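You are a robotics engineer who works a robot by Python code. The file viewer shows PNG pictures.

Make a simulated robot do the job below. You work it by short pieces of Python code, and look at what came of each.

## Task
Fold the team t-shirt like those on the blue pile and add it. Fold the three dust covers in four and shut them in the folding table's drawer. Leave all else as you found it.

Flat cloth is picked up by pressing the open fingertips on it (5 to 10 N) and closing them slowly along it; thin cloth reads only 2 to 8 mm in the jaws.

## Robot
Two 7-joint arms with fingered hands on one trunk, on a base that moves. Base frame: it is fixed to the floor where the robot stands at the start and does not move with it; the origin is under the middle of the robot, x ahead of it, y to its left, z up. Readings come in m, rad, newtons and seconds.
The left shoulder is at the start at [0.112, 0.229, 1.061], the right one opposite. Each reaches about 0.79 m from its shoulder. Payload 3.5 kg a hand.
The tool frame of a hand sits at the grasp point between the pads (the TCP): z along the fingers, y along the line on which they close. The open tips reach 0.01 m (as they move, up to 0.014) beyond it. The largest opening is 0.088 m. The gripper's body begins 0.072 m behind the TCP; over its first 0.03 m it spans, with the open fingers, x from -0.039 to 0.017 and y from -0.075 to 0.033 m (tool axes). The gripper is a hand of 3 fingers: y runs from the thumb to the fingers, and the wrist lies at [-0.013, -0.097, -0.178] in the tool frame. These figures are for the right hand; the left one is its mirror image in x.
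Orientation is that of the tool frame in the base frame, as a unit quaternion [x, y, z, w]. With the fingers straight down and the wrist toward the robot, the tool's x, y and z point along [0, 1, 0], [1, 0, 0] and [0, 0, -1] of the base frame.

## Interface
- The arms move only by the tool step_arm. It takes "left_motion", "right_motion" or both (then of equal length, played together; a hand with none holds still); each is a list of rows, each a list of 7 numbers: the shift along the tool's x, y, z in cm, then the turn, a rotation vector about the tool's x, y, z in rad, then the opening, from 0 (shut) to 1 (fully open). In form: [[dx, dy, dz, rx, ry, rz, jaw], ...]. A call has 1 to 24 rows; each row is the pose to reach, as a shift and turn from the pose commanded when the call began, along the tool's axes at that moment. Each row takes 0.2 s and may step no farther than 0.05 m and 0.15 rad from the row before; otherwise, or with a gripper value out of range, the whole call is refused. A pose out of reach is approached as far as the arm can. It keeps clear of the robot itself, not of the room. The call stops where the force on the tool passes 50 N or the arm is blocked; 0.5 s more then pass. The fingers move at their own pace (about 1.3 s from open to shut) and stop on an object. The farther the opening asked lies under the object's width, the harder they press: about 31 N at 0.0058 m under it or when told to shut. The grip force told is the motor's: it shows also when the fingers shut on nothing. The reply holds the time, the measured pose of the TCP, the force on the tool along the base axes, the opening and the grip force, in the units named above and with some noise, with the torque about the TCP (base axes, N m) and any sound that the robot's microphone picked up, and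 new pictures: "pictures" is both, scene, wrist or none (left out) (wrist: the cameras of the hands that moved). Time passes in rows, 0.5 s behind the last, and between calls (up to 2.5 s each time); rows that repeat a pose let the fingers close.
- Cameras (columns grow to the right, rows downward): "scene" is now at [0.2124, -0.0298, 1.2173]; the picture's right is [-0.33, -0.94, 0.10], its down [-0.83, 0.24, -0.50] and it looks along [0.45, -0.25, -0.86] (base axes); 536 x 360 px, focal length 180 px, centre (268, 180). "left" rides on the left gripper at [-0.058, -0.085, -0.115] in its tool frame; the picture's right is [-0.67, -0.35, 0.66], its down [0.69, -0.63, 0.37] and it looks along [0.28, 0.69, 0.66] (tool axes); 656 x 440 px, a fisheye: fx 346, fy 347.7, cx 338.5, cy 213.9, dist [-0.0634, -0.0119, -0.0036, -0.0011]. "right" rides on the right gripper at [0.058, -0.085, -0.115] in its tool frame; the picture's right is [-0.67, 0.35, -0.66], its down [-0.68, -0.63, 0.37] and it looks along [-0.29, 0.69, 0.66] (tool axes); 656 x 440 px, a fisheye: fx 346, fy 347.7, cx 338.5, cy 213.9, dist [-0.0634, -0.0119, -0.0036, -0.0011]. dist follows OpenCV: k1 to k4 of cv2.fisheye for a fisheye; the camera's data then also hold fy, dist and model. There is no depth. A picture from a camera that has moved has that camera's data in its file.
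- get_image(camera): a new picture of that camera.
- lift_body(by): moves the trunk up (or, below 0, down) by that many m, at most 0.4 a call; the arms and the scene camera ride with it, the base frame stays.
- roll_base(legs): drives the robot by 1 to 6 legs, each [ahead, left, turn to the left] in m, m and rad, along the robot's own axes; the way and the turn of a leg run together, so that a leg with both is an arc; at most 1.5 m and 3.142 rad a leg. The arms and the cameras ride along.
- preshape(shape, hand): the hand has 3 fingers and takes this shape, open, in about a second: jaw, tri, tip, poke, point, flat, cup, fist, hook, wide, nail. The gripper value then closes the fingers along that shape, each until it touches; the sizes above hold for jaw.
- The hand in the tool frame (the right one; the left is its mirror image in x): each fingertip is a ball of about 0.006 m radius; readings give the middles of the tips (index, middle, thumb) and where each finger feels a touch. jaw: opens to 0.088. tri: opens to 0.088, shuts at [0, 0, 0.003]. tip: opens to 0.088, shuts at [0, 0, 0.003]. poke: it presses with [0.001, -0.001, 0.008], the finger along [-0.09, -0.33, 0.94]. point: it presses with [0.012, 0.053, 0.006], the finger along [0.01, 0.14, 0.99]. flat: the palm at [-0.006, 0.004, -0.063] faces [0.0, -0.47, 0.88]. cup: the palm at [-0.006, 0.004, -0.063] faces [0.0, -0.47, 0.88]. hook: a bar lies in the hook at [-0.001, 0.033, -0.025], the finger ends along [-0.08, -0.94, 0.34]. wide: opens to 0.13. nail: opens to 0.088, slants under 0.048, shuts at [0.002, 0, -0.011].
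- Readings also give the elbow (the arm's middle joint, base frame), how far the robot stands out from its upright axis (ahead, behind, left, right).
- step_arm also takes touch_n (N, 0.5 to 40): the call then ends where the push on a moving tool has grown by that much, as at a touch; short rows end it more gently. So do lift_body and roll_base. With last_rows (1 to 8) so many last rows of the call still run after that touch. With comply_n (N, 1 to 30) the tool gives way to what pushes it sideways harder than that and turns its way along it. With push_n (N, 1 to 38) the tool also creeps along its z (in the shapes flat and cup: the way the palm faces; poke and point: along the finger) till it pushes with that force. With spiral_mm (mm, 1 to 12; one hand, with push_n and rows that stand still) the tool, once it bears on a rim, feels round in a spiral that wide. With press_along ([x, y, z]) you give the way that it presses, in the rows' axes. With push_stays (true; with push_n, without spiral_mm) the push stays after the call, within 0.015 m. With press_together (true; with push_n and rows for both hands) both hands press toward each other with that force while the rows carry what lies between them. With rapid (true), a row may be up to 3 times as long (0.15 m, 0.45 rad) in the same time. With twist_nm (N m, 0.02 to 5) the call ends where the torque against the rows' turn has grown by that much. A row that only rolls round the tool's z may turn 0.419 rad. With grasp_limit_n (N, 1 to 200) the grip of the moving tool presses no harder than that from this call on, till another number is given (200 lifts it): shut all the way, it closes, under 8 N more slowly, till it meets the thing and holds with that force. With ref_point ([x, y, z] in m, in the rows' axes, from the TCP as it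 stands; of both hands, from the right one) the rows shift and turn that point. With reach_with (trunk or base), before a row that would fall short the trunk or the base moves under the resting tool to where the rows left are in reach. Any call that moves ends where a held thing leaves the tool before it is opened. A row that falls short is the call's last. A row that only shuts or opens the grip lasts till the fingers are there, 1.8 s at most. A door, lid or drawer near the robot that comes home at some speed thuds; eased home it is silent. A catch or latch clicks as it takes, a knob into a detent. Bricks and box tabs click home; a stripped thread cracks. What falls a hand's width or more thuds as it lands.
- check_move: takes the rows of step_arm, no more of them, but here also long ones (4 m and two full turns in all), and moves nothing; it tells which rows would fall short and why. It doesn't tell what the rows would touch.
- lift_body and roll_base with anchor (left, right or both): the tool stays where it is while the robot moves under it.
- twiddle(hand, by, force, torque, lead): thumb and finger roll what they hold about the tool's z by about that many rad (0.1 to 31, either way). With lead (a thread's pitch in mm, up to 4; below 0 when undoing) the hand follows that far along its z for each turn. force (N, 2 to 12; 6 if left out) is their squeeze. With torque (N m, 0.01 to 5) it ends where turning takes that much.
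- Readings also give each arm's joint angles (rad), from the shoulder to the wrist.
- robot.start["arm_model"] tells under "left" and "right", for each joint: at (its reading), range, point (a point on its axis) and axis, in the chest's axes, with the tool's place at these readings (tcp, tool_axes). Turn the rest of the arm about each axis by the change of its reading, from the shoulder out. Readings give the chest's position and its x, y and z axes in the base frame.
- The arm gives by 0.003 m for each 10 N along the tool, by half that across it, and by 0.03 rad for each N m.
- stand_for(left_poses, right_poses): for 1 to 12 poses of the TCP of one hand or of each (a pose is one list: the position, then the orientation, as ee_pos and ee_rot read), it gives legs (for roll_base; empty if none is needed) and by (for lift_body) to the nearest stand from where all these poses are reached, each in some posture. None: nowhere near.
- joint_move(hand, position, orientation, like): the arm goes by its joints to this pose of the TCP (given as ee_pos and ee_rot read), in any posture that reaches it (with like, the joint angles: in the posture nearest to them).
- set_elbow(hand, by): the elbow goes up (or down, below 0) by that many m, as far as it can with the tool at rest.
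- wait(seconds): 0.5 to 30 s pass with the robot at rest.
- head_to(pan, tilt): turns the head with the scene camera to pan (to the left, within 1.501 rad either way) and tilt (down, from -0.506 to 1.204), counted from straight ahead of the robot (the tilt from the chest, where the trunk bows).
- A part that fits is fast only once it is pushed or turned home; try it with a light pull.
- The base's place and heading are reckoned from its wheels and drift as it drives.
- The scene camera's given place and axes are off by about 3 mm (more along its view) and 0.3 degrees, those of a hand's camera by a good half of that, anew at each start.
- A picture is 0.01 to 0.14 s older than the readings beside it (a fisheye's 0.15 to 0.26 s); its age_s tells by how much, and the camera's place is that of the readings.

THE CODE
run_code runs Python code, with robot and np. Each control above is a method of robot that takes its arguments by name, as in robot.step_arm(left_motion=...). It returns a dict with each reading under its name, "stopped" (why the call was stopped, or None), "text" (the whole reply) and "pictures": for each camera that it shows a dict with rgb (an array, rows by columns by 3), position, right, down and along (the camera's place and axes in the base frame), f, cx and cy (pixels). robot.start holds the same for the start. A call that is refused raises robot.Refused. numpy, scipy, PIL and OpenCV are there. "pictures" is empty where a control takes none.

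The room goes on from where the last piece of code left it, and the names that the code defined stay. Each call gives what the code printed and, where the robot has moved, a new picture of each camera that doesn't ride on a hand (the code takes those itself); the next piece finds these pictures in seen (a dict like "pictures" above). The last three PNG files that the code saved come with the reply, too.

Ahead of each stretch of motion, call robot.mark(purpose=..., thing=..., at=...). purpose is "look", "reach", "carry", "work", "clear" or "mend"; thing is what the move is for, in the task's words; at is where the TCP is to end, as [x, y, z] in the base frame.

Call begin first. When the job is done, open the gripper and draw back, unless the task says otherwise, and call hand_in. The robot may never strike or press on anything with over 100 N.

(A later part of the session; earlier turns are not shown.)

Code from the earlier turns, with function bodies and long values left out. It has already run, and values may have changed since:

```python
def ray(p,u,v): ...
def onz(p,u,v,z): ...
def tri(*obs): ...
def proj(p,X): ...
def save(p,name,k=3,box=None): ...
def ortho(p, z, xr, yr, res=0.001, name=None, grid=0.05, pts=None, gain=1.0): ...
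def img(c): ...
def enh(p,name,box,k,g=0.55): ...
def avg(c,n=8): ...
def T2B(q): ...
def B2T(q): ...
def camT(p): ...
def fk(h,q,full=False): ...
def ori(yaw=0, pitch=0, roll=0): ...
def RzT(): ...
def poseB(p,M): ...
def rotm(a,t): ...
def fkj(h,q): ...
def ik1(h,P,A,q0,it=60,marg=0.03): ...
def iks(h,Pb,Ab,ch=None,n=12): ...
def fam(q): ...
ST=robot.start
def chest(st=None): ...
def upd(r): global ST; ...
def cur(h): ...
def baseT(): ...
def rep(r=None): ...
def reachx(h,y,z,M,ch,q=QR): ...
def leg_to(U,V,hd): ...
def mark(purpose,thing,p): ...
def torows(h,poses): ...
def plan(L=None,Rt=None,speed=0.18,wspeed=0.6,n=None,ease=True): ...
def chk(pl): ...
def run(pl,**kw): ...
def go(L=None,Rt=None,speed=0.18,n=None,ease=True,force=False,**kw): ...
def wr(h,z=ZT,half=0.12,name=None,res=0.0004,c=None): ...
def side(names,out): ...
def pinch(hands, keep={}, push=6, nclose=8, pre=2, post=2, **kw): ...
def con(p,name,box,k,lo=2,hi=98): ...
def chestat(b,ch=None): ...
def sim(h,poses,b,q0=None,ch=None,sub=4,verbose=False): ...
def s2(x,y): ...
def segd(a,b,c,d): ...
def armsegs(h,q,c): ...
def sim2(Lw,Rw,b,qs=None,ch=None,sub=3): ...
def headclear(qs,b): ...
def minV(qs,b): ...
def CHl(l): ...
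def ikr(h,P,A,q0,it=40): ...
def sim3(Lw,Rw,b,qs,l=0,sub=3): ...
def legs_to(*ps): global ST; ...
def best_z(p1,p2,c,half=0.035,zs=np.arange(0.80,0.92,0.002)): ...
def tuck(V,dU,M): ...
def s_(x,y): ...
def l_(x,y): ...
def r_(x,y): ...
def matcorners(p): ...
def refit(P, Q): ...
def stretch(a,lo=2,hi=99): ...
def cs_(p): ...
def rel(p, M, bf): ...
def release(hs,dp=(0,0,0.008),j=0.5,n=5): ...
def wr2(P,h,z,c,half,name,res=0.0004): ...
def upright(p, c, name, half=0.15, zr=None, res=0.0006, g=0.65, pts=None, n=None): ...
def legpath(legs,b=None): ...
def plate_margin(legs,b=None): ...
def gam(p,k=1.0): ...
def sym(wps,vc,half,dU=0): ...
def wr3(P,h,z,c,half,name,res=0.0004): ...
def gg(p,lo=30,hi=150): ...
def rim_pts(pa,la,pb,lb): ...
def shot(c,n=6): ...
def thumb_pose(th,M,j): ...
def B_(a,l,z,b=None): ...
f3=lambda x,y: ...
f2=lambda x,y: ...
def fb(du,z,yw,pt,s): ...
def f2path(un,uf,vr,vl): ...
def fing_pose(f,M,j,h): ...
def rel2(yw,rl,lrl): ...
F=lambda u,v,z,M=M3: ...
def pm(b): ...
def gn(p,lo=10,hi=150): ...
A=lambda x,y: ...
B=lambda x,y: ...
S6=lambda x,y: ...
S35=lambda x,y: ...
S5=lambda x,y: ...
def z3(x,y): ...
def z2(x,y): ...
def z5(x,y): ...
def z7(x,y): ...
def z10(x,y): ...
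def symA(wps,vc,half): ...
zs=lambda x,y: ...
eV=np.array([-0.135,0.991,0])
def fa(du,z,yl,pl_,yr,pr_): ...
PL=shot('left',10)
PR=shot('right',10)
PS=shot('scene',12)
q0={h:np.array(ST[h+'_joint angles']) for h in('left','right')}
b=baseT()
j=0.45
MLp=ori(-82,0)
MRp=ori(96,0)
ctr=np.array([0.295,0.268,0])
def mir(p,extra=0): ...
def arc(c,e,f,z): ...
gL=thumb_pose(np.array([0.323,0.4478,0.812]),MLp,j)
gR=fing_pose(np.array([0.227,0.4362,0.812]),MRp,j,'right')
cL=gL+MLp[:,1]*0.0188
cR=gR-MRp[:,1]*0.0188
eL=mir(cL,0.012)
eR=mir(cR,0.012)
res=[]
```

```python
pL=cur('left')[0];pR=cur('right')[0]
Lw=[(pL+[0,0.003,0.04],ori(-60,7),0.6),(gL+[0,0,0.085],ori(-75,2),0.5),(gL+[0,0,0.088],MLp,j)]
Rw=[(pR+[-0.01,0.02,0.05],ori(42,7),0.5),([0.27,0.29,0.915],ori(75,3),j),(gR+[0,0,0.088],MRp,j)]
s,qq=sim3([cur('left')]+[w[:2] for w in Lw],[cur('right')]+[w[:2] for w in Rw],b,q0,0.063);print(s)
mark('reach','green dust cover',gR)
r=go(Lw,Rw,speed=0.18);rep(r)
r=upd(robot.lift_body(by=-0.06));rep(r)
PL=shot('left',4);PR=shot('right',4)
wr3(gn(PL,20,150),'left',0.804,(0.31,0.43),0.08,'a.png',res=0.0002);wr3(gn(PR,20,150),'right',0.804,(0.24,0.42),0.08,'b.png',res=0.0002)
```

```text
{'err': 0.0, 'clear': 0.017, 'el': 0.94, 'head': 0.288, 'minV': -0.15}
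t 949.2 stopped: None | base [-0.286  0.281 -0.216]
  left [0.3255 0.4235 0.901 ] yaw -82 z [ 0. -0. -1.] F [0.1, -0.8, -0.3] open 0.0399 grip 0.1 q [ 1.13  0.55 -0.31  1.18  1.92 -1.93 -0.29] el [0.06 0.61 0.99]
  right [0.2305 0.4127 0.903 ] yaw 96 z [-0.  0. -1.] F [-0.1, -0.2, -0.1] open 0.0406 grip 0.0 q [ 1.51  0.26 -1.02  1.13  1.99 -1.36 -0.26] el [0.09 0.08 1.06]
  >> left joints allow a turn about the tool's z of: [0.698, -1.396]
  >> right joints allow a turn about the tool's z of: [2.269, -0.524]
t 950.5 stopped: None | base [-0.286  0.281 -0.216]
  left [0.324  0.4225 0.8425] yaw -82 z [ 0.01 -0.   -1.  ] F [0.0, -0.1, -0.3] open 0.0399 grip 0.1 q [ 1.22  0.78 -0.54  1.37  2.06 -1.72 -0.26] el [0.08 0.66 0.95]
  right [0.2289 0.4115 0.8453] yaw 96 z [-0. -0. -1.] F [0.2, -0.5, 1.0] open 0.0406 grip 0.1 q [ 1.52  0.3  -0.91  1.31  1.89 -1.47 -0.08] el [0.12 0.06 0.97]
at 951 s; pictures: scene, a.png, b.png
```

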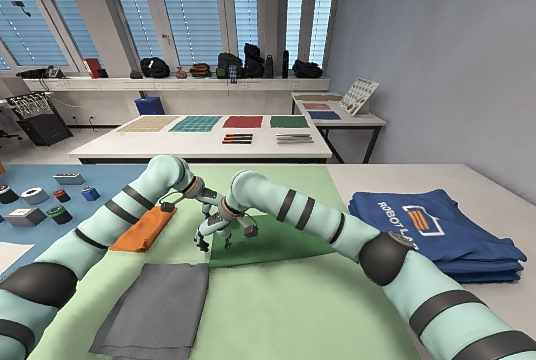

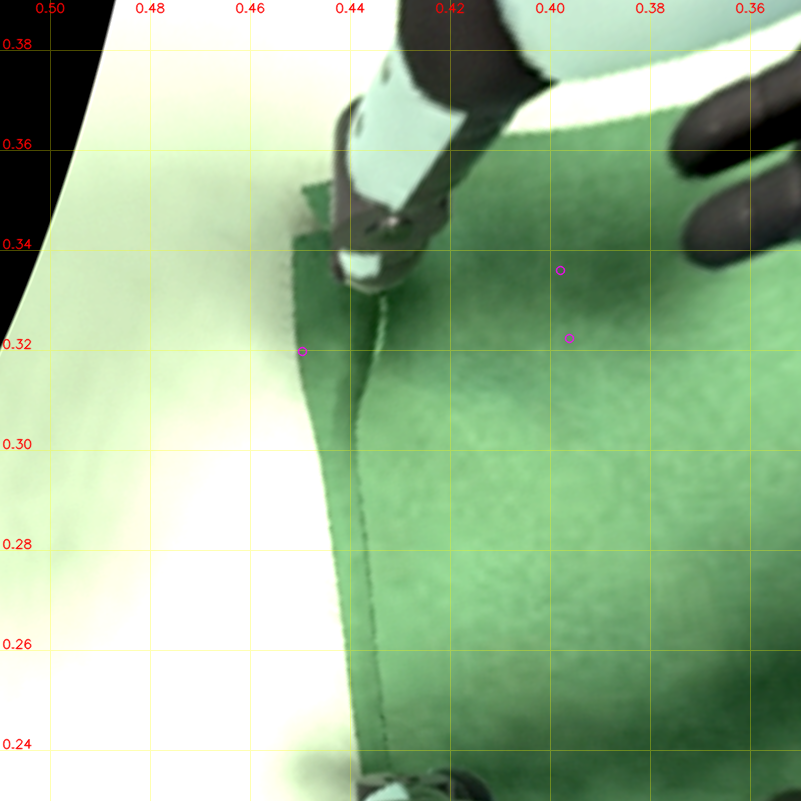

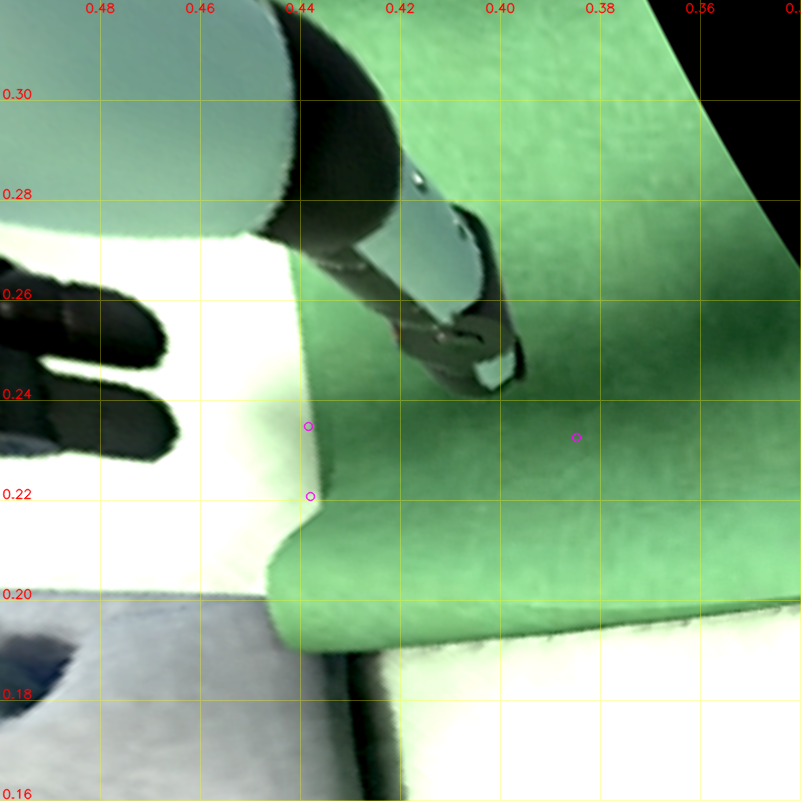

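```python
gL=thumb_pose(np.array([0.321,0.4462,0.812]),MLp,j);gR=fing_pose(np.array([0.2285,0.4355,0.812]),MRp,j,'right');gL[2]=gR[2]=0.8145
mark('reach','green dust cover',gR)
r=go([(gL,MLp,j)],[(gR,MRp,j)],speed=0.06);rep(r)
for h in('left','right'):
    Pp,M=cur(h);print([np.round(Pp+M@np.array(t),4).tolist() for t in ST[h+'_fingertips']])
r=pinch(['left','right'],{'left':1,'right':-1},push=8.5,nclose=8,pre=3);rep(r)
cL=cur('left')[0];cR=cur('right')[0]
mark('work','green dust cover',cR+[0,0,0.04])
r=go([(cL-0.008*eV+[0,0,0.04],MLp,0)],[(cR-0.008*eV+[0,0,0.04],MRp,0)],speed=0.06);rep(r)
PL=shot('left',3);PR=shot('right',3)
save(gn(PL,5,130),'a.png',1.6);save(gn(PR,5,130),'b.png',1.6)
```

```text
t 951.6 stopped: None | base [-0.286  0.281 -0.216]
  left [0.3254 0.422  0.8158] yaw -82 z [ 0. -0. -1.] F [-0.3, 0.3, 0.1] open 0.0399 grip 0.0 q [ 1.18  0.74 -0.54  1.34  2.01 -1.68 -0.32] el [0.07 0.65 0.93]
  right [0.2292 0.4092 0.8126] yaw 96 z [-0.01  0.   -1.  ] F [0.0, 0.0, 0.1] open 0.0406 grip 0.0 q [ 1.46  0.28 -0.92  1.28  1.84 -1.43 -0.14] el [0.11 0.07 0.95]
  >> left joints allow a turn about the tool's z of: [1.047, -1.222]
  >> right joints allow a turn about the tool's z of: [2.269, -0.873]
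[[0.324, 0.3956, 0.8117], [0.3375, 0.3976, 0.8126], [0.3211, 0.4491, 0.8126]]
[[0.2211, 0.4357, 0.8101], [0.2351, 0.4361, 0.8099], [0.2329, 0.3825, 0.8095]]
t 954.5 stopped: None | base [-0.286  0.281 -0.216]
  left [0.3264 0.4038 0.8099] yaw -82 z [-0. -0. -1.] F [-0.5, 2.0, 8.6] open 0.0079 grip 30.7 q [ 1.19  0.7  -0.56  1.31  1.98 -1.66 -0.32] el [0.08 0.63 0.93]
  right [0.2301 0.3908 0.8097] yaw 96 z [ 0.    0.01 -1.  ] F [-0.1, 0.8, 10.1] open 0.0091 grip 31.1 q [ 1.43  0.32 -0.92  1.33  1.84 -1.43 -0.16] el [0.11 0.05 0.94]
  >> right_touch: [[0.0093, 0.01, 0.0086], -, -]
  >> left joints allow a turn about the tool's z of: [1.047, -1.222]
  >> right joints allow a turn about the tool's z of: [2.269, -0.873]
t 957.2 stopped: None | base [-0.286  0.281 -0.216]
  left [0.3285 0.3929 0.8456] yaw -82 z [-0. -0. -1.] F [-0.9, 0.7, -1.0] open 0.001 grip 31.2 q [ 1.27  0.71 -0.57  1.33  2.03 -1.7  -0.23] el [0.09 0.63 0.95]
  right [0.2316 0.3815 0.8459] yaw 96 z [-0.01 -0.   -1.  ] F [1.1, 0.5, 0.2] open 0.006 grip 31.0 q [ 1.49  0.38 -0.9   1.38  1.93 -1.5  -0.08] el [0.12 0.04 0.97]
  >> left joints allow a turn about the tool's z of: [1.047, -1.222]
  >> right joints allow a turn about the tool's z of: [2.443, -1.047]
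at 958 s; pictures: scene, a.png, b.png
```

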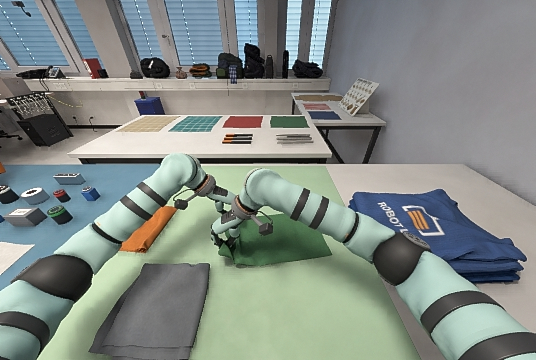

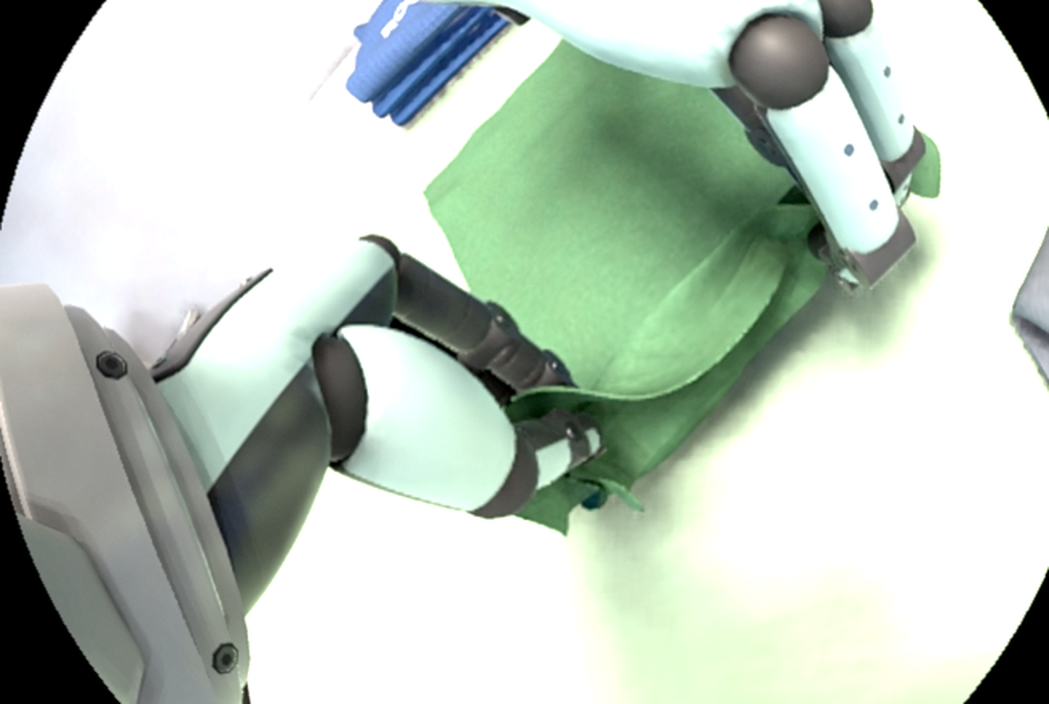

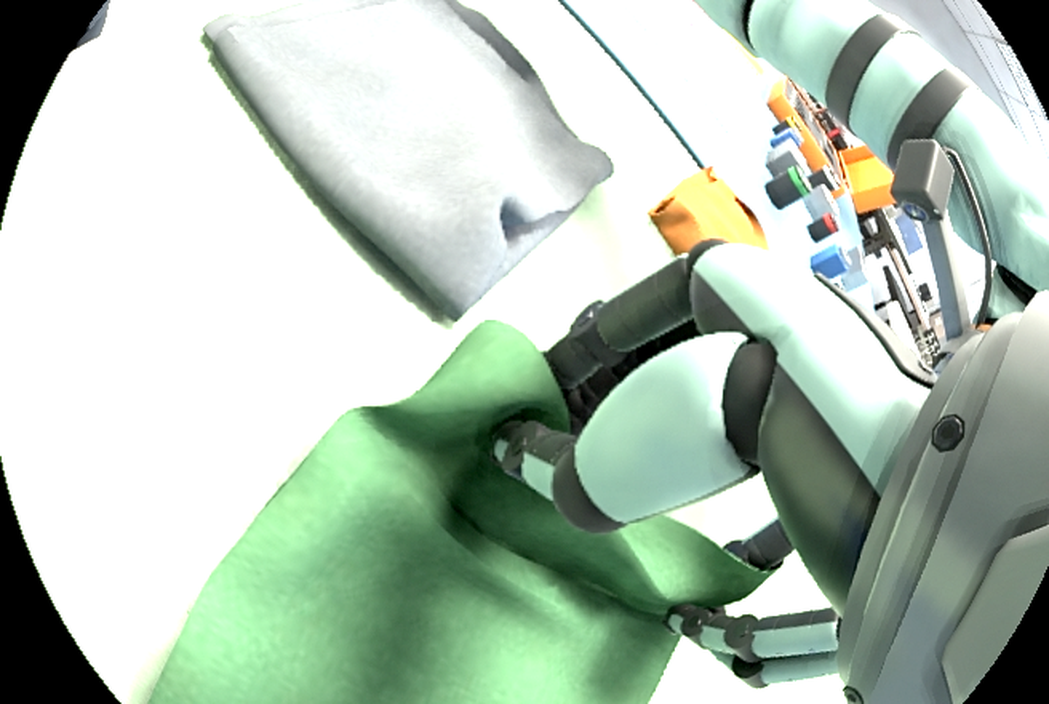

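```python
PL=shot('left',10);PS=shot('scene',8)
save(gn(PL,5,120),'a.png',6,(290,200,450,350));save(gn(PS,5,130),'b.png',9,(190,190,290,280))
Pp,M=cur('left')
for t in ST['left_fingertips']:
    u,v=proj(PL,Pp+M@np.array(t));print(t,(u-290)*6,(v-200)*6)
print(ST.get('left_touch'))
```

```text
[-0.005, 0.0104, 0.0034] 420.2410075100911 315.6138130277612
[0.0127, 0.0034, 0.0016] 282.7798260520517 521.3816182801879
[-0.0012, -0.002, 0.0003] 424.42650051731994 456.5276570003724
None
at 958 s; pictures: a.png, b.png
```

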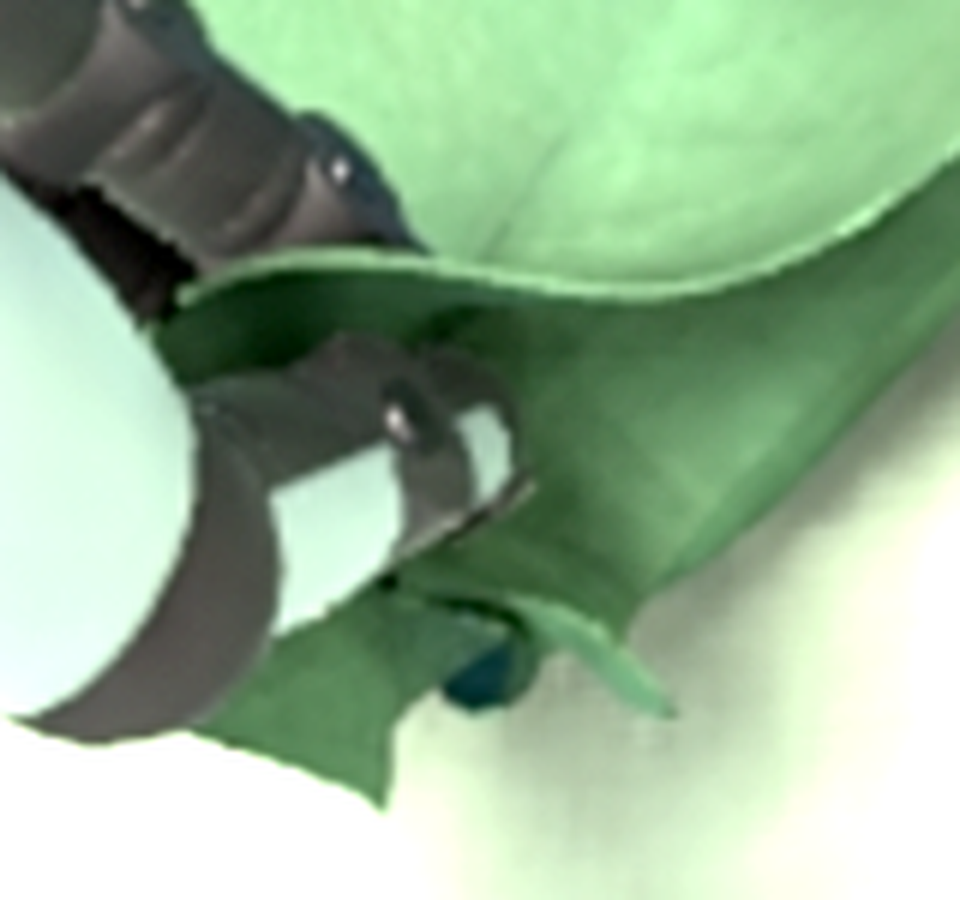

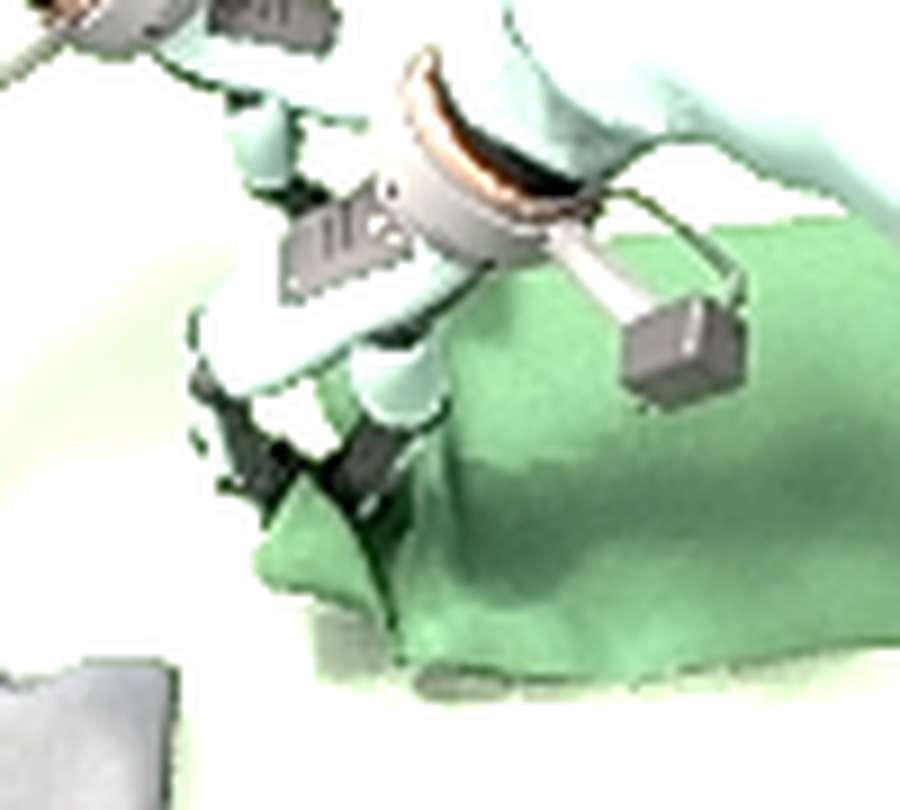

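```python
eL=mir(cL,0.008);eR=mir(cR,0.012);eL[2]=eR[2]=0.834
Lw=[(arc(cL,eL,0.22,0.89),ori(-80,0),0),(arc(cL,eL,0.5,0.917),ori(-76,0),0),(arc(cL,eL,0.82,0.888),ori(-72,0),0),(eL,ori(-71,0),0)]
Rw=[(arc(cR,eR,0.22,0.89),ori(96,0),0),(arc(cR,eR,0.5,0.917),ori(96,4),0),(arc(cR,eR,0.82,0.888),ori(96,8),0),(eR,ori(96,10),0)]
print(chk(plan(Lw,Rw,speed=0.1)),eL,eR)
q0={h:np.array(ST[h+'_joint angles']) for h in('left','right')}
s,qq=sim3([cur('left')]+[w[:2] for w in Lw],[cur('right')]+[w[:2] for w in Rw],b,q0,0.003);print(s)
c=chestat(b,CHl(0.003));print([ (np.round(a[0],2),np.round(a[1],2),a[2]) for a in armsegs('right',qq['right'],c)])
mark('work','green dust cover',eR)
r=go(Lw[:2],Rw[:2],speed=0.1);rep(r)
PL=shot('left',2);PR=shot('right',2)
save(gn(PL,5,130),'a.png',1.6);save(gn(PR,5,130),'b.png',1.6)
```

```text
every row is in reach [0.3626 0.1375 0.834 ] [0.267  0.1203 0.834 ]
{'err': 0.0, 'clear': 0.015, 'el': 0.95, 'head': 0.207, 'minV': -0.2}
[(array([-0.18,  0.04,  1.04]), array([ 0.04, -0.14,  0.95]), 0.06), (array([ 0.04, -0.14,  0.95]), array([ 0.29, -0.  ,  0.99]), 0.055), (array([ 0.29, -0.  ,  0.99]), array([0.27, 0.09, 0.91]), 0.045), (array([0.27, 0.09, 0.91]), array([0.27, 0.12, 0.83]), 0.03), (array([0.22, 0.01, 0.93]), array([0.22, 0.01, 0.93]), 0.025)]
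t 960.7 stopped: None | base [-0.286  0.281 -0.216]
  left [0.343  0.2696 0.9157] yaw -76 z [ 0.    0.01 -1.  ] F [-0.2, -0.5, 0.3] open 0.0001 grip 30.7 q [ 1.55  0.5  -0.68  1.18  1.92 -1.65  0.03] el [0.12 0.55 1.  ]
  right [0.2491 0.2587 0.9162] yaw 96 z [-0.01  0.07 -1.  ] F [-0.2, -0.2, -0.2] open 0.0059 grip 31.3 q [ 1.44  0.72 -0.74  1.57  2.22 -1.63 -0.14] el [ 0.1  -0.06  1.  ]
  >> left joints allow a turn about the tool's z of: [0.698, -1.222]
  >> right joints allow a turn about the tool's z of: [2.793, -0.873]
at 961 s; pictures: scene, a.png, b.png
```

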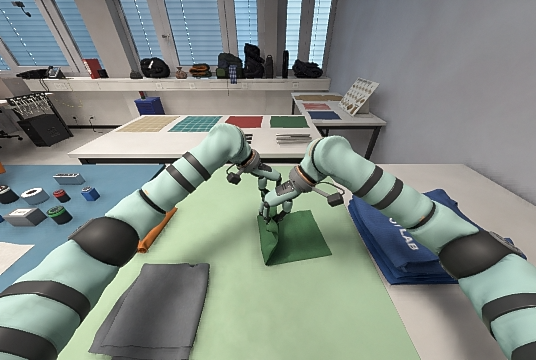

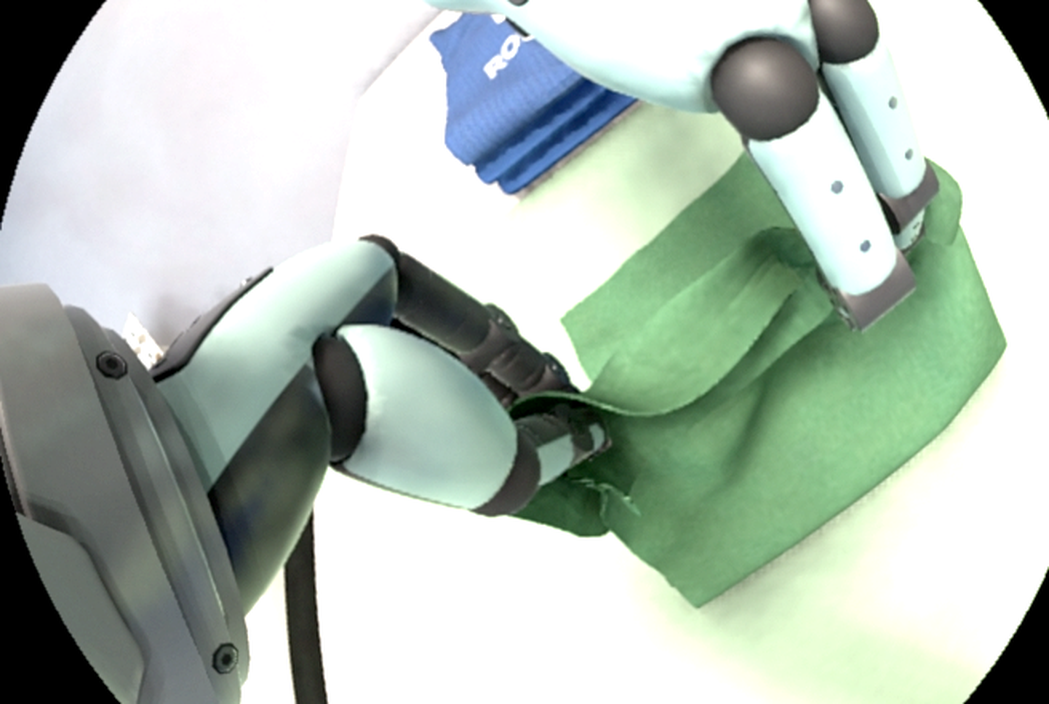

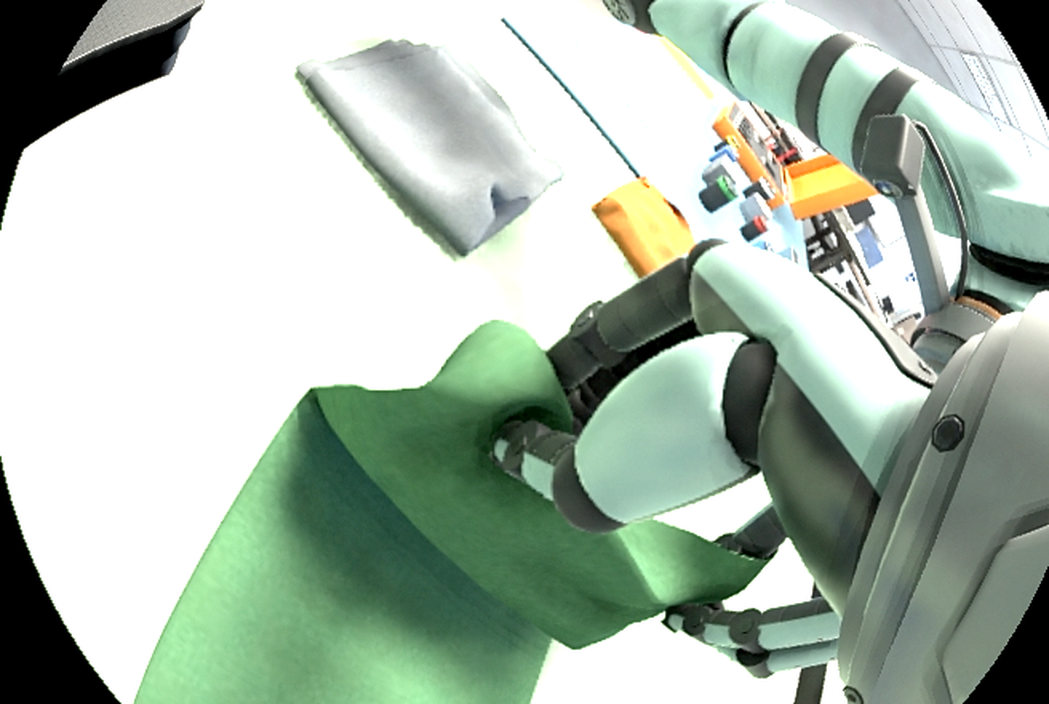

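```python
r=go(Lw[2:],Rw[2:],speed=0.09);rep(r)
PL=shot('left',3);PR=shot('right',3);PS=shot('scene',4)
save(gn(PL,5,130),'a.png',1.6);save(gn(PR,5,130),'b.png',1.6);ortho(gn(PS,10,140),0.808,(0.15,0.45),(0.0,0.35),res=0.0005,name='c.png');
```

```text
t 964.1 stopped: None | base [-0.286  0.281 -0.216]
  left [0.3651 0.1403 0.8373] yaw -71 z [-0.01  0.   -1.  ] F [0.0, -0.2, -0.1] open 0.0 grip 30.5 q [ 1.7   0.05 -0.73  0.5   1.66 -1.3  -0.23] el [0.11 0.41 1.01]
  right [0.2669 0.1188 0.8341] yaw 96 z [-0.02  0.17 -0.99] F [-1.2, -0.2, -0.6] open 0.0065 grip 30.9 q [ 1.1   0.9  -0.56  1.49  2.37 -1.68 -0.55] el [ 0.04 -0.13  0.94]
  >> left joints allow a turn about the tool's z of: [0.0, -1.396]
  >> right joints allow a turn about the tool's z of: [2.618, -0.873]
at 964 s; pictures: scene, a.png, b.png, c.png
```

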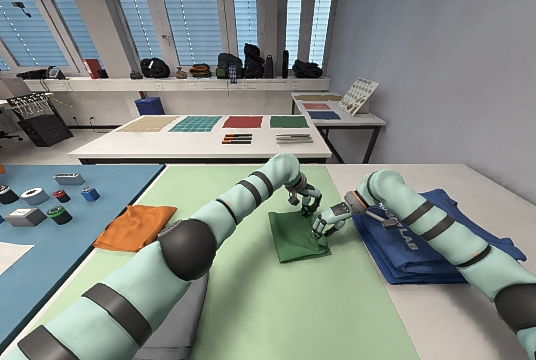

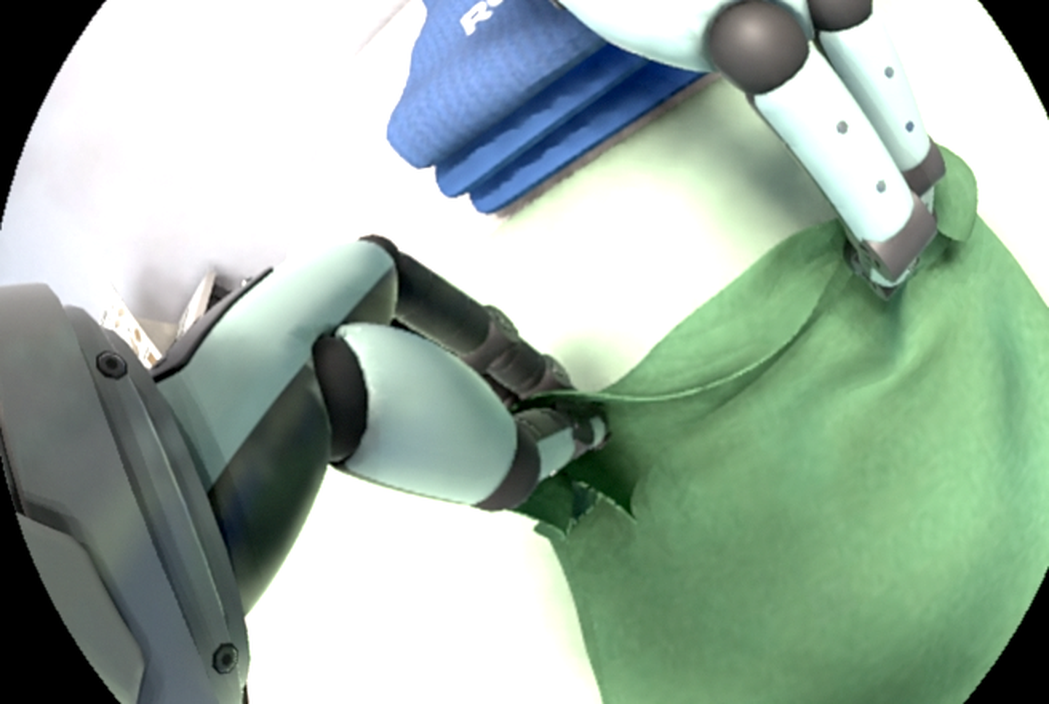

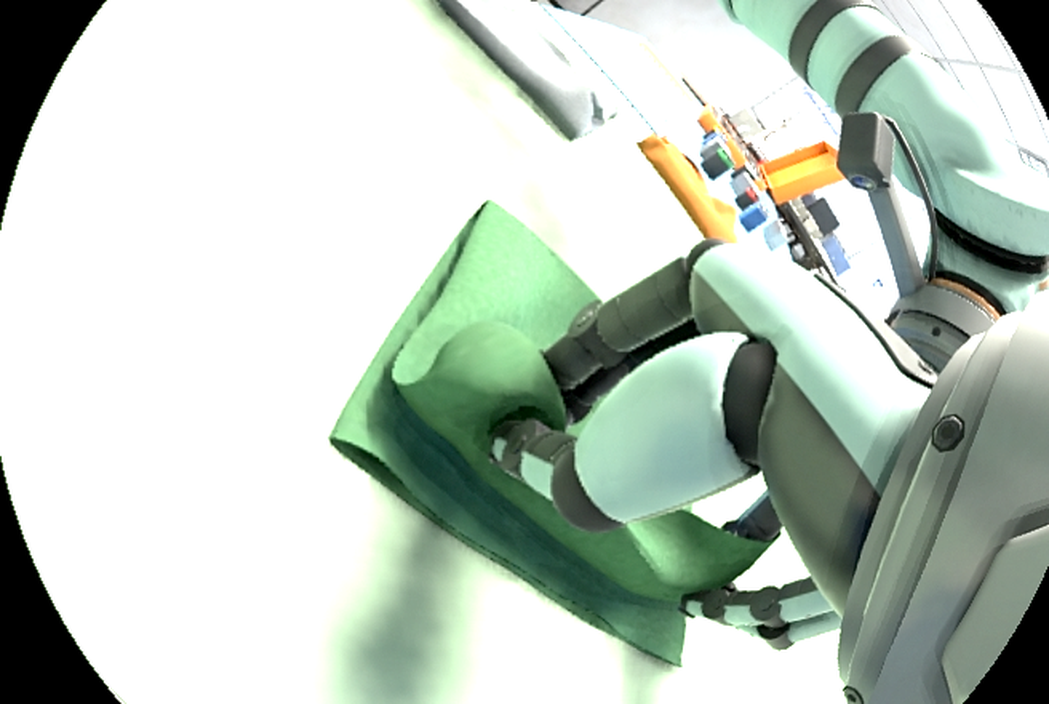

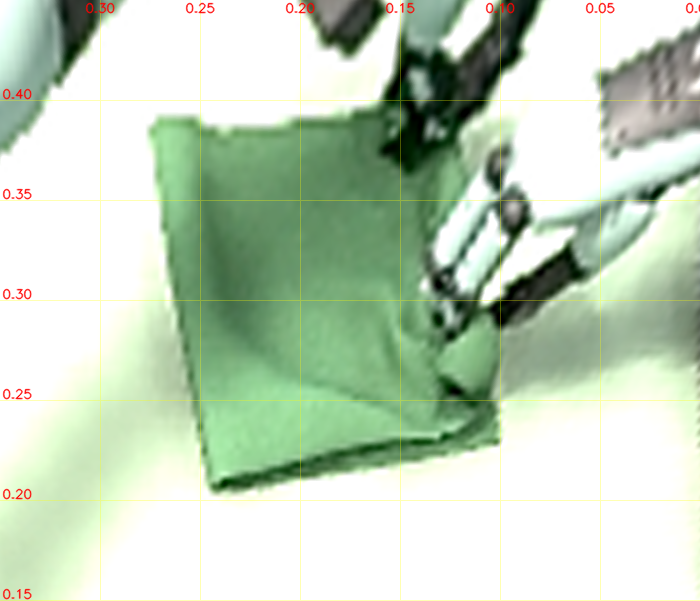

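```python
pL,ML=cur('left');pR,MR=cur('right')
sh=0.011*eV+np.array([0,0,-0.004]);shL=sh+np.array([-0.002,0,-0.002])
mark('clear','green dust cover',pR+[0,0,0.05])
seq=[(0.5,0),(1,0),(1,0.12),(1,0.25),(1,0.38),(1,0.5),(1,0.55),(1,0.55)]
pl={'left':[(pL+shL*f+ML[:,1]*0.036*jj,ML,jj) for f,jj in seq],'right':[(pR+sh*f-MR[:,1]*0.036*jj,MR,jj) for f,jj in seq]}
print(chk(pl));r=run(pl);rep(r);print(ST['left_fingertips'])
PL=shot('left',3);PR=shot('right',3)
save(gn(PL,5,130),'a.png',1.6);save(gn(PR,5,130),'b.png',1.6)
```

```text
every row is in reach
t 966.4 stopped: None | base [-0.286  0.281 -0.216]
  left [0.3695 0.1324 0.8291] yaw -71 z [-0.01  0.   -1.  ] F [-0.5, -0.1, -0.2] open 0.0468 grip 0.0 q [ 1.8  -0.05 -0.68  0.23  1.69 -1.24 -0.4 ] el [0.1  0.37 1.03]
  right [0.2692 0.1098 0.8261] yaw 96 z [-0.02  0.17 -0.99] F [-0.3, 0.5, 0.4] open 0.0464 grip 0.0 q [ 1.08  0.91 -0.56  1.47  2.37 -1.68 -0.58] el [ 0.04 -0.14  0.94]
  >> left joints allow a turn about the tool's z of: [0.0, 0.0]
  >> right joints allow a turn about the tool's z of: [2.618, -0.873]
[[-0.0044, 0.0307, 0.0029], [0.0092, 0.0298, 0.0043], [0.0001, -0.0309, 0.0025]]
at 967 s; pictures: scene, a.png, b.png
```

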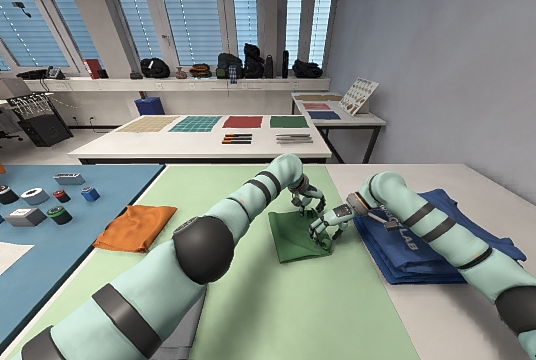

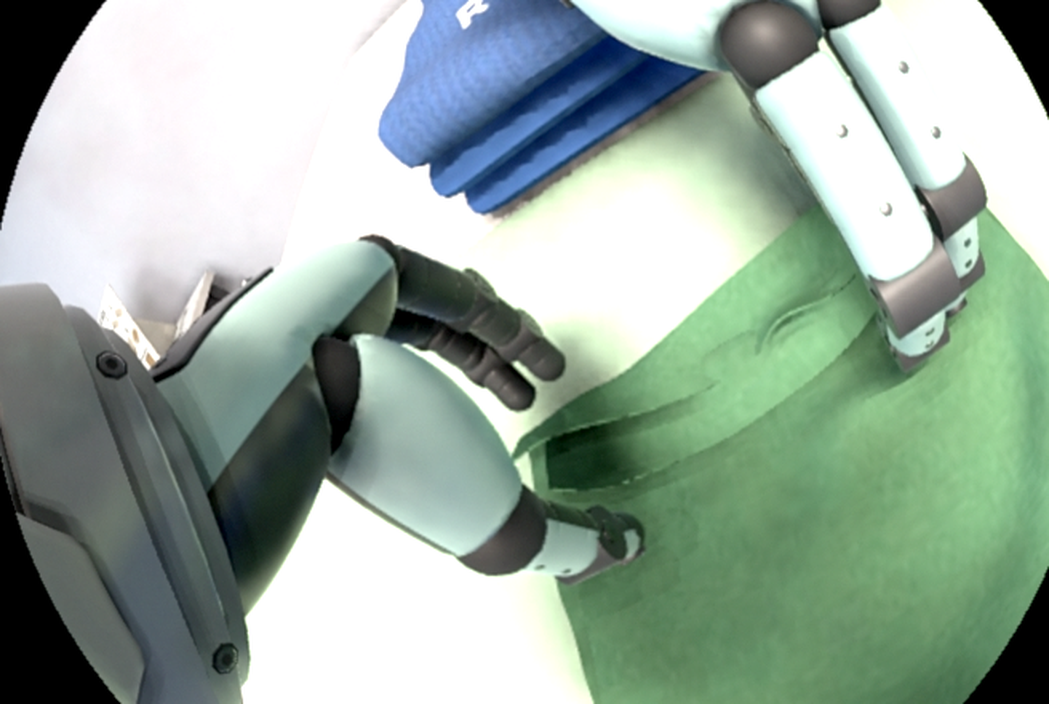

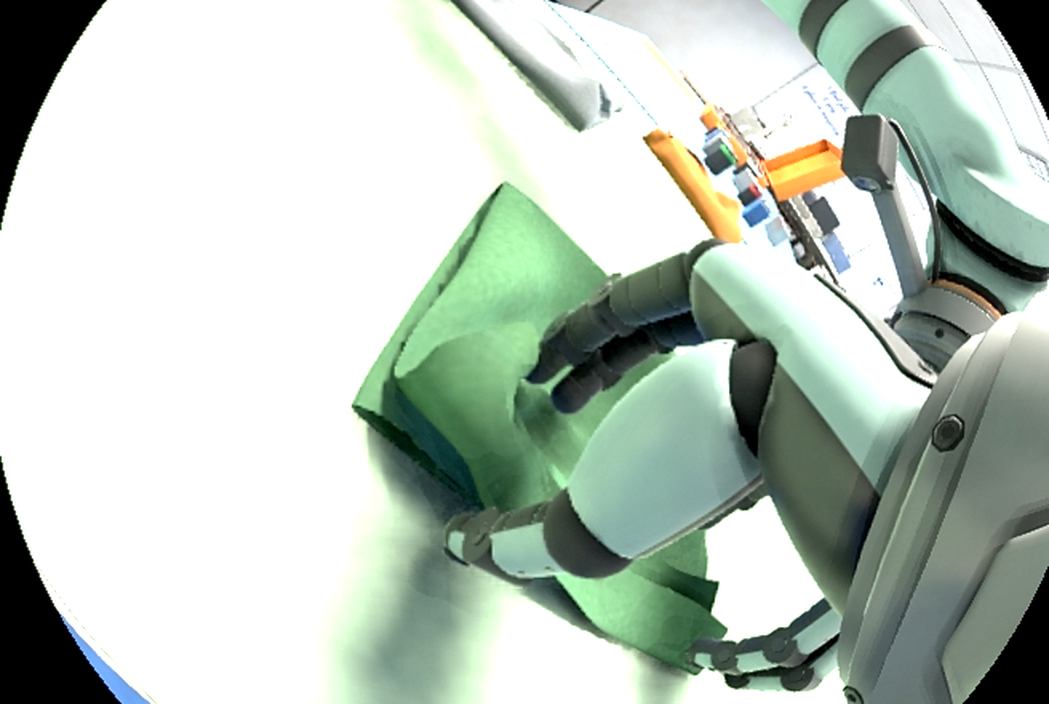

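```python
PL=shot('left',8);PR=shot('right',8)
wr3(gn(PL,10,120),'left',0.818,(0.32,0.14),0.10,'a.png',res=0.00022);wr3(gn(PR,10,130),'right',0.818,(0.30,0.14),0.10,'b.png',res=0.00022)
save(gn(PR,10,130),'c.png',5,(200,150,400,340))
for h in('left','right'):
    Pp,M=cur(h);print([np.round(Pp+M@np.array(t),4).tolist() for t in ST[h+'_fingertips']])
```

```text
[[0.3755, 0.1019, 0.8261], [0.388, 0.1072, 0.8246], [0.3595, 0.1616, 0.8267]]
[[0.2609, 0.1395, 0.828], [0.2746, 0.1402, 0.8281], [0.2716, 0.0797, 0.8191]]
at 967 s; pictures: a.png, b.png, c.png
```

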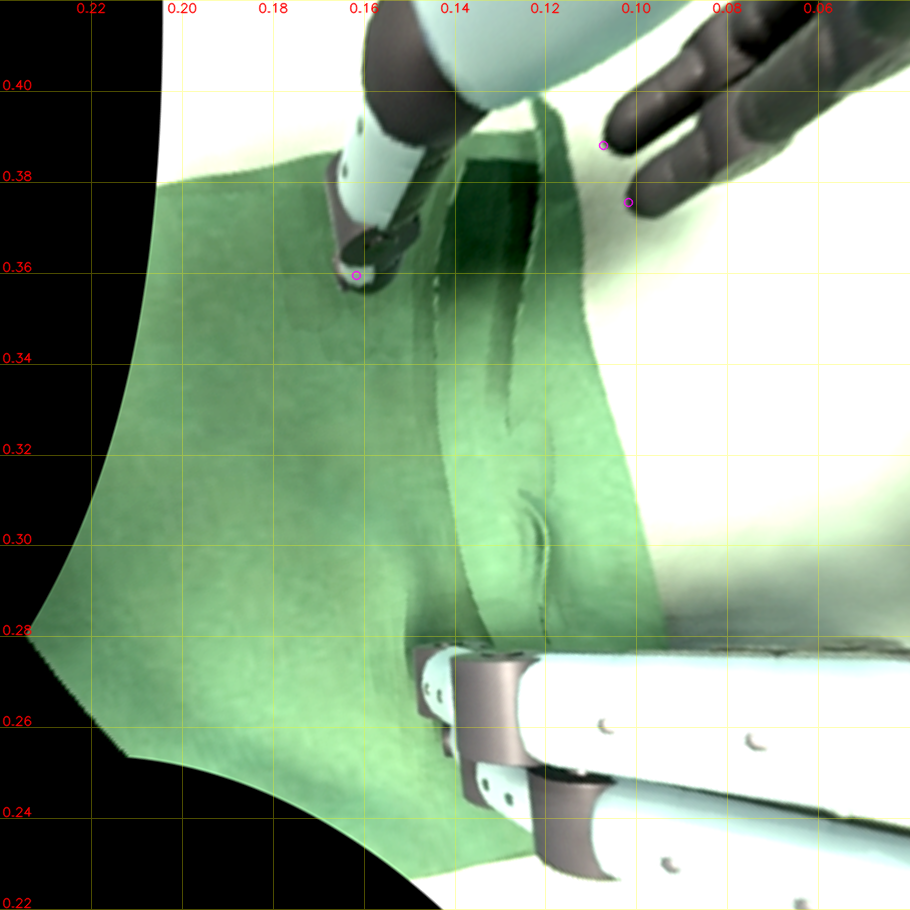

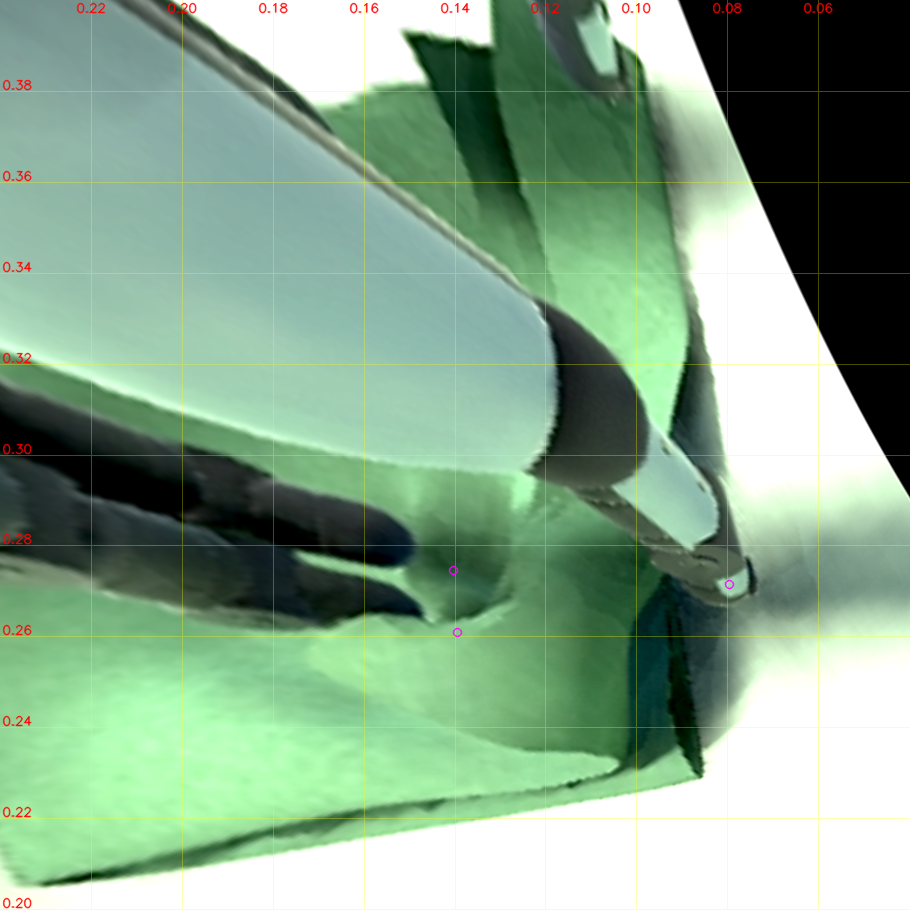

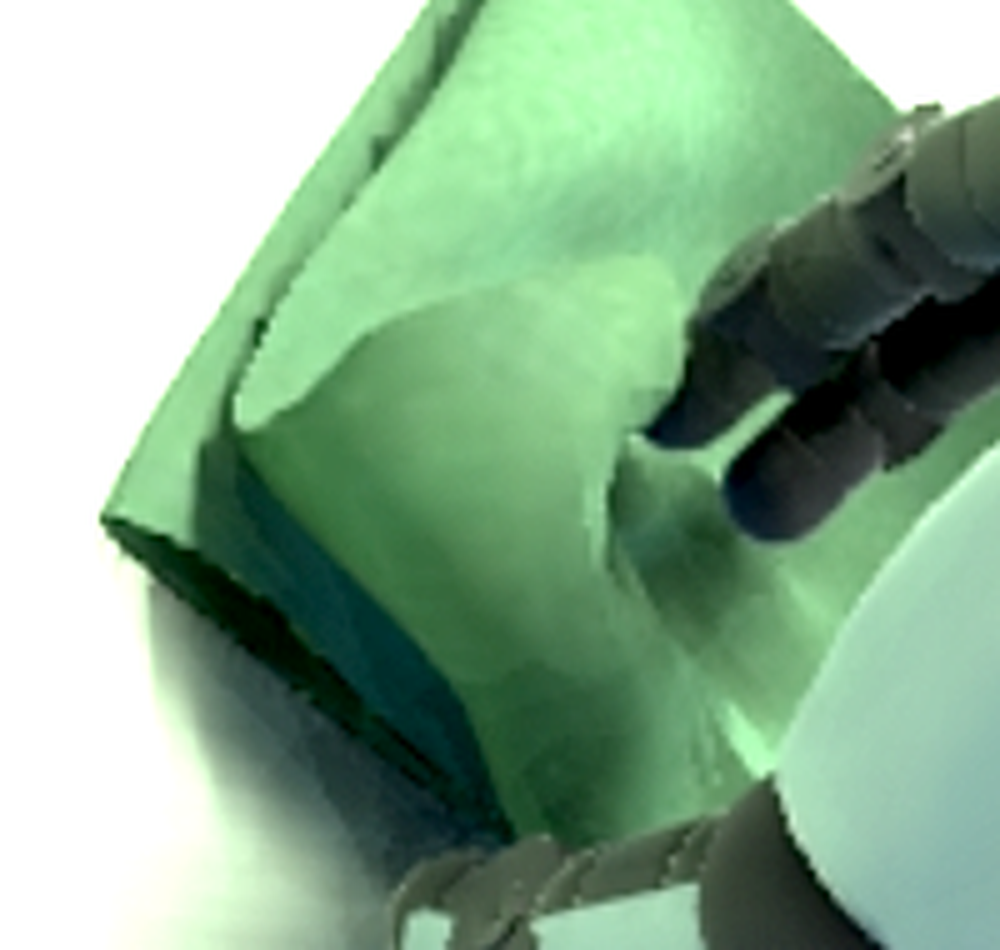

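```python
def LT(p,yw,jj,pt=0): M=ori(yw,pt);return (thumb_pose(np.array(p),M,jj),M,jj)
def RF(p,yw,jj,pt=0): M=ori(yw,pt);return (fing_pose(np.array(p),M,jj,'right'),M,jj)
Lw=[LT((0.357,0.162,0.822),-64,0.55),LT((0.357,0.150,0.8205),-56,0.55),LT((0.360,0.125,0.8215),-44,0.55),LT((0.362,0.102,0.826),-36,0.55)]
Rw=[RF((0.266,0.160,0.824),92,0.55,6),RF((0.262,0.150,0.8205),88,0.55,3),RF((0.260,0.120,0.822),84,0.45,0),RF((0.260,0.090,0.828),80,0.33,0)]
q0={h:np.array(ST[h+'_joint angles']) for h in('left','right')}
s,qq=sim3([cur('left')]+[w[:2] for w in Lw],[cur('right')]+[w[:2] for w in Rw],b,q0,0.003);print(s)
pl=plan(Lw,Rw,speed=0.045);print(chk(pl),len(pl['left']))
```

```text
{'err': 0.023, 'clear': -0.016, 'el': 0.94, 'head': 0.158, 'minV': -0.25}
left hand would fall short: row 9, 10, 11 (row 9: the arm is stretched; short by 0.008 m and 0.052 rad; the last pose is in reach with the trunk moved by -0.05 m; with reach_with the robot looks for a place from which the rows are in reach) 11
at 967 s; pictures: scene
```

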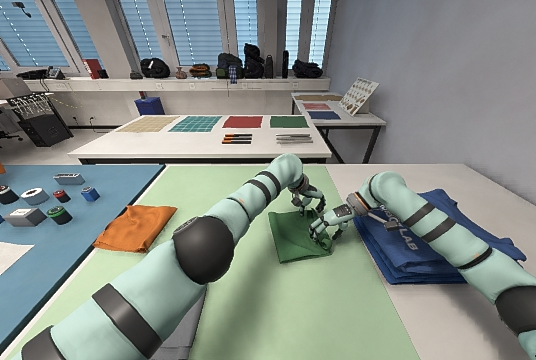

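```python
Lw=[LT((0.356,0.162,0.8225),-70,0.55,5),LT((0.355,0.150,0.821),-70,0.55,10),LT((0.356,0.125,0.822),-69,0.55,17),LT((0.358,0.103,0.827),-68,0.55,24)]
Rw=[RF((0.266,0.160,0.824),95,0.55,6),RF((0.262,0.150,0.8205),93,0.55,3),RF((0.260,0.120,0.822),90,0.45,0),RF((0.260,0.090,0.828),88,0.33,0)]
s,qq=sim3([cur('left')]+[w[:2] for w in Lw],[cur('right')]+[w[:2] for w in Rw],b,q0,0.003);print(s)
pl=plan(Lw,Rw,speed=0.045);t=chk(pl);print(t,len(pl['left']))
if 'short' not in t and s['clear']>-0.005:
    mark('work','green dust cover',Rw[-1][0])
    r=run(pl);rep(r)
    PL=shot('left',3);PR=shot('right',3)
    save(gn(PL,5,130),'a.png',1.6);save(gn(PR,5,130),'b.png',1.6)
```

```text
{'err': 0.005, 'clear': 0.015, 'el': 0.94, 'head': 0.182, 'minV': -0.24}
every row is in reach 11
t 969.4 stopped: None | base [-0.286  0.281 -0.216]
  left [0.3649 0.0803 0.8413] yaw -68 z [ 0.16 -0.38 -0.91] F [0.4, -0.2, 0.9] open 0.0485 grip 0.0 q [ 1.5   0.09 -0.73  0.8   1.56 -0.81 -0.35] el [0.1  0.43 0.95]
  right [0.2574 0.0703 0.8314] yaw 88 z [-0.  0. -1.] F [-0.6, 0.0, 0.2] open 0.03 grip 0.1 q [ 1.07  1.05 -0.59  1.62  2.26 -1.64 -0.41] el [ 0.02 -0.17  0.96]
  >> left joints allow a turn about the tool's z of: [0.175, -0.175]
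  >> right joints allow a turn about the tool's z of: [2.443, -0.873]
at 969 s; pictures: scene, a.png, b.png
```

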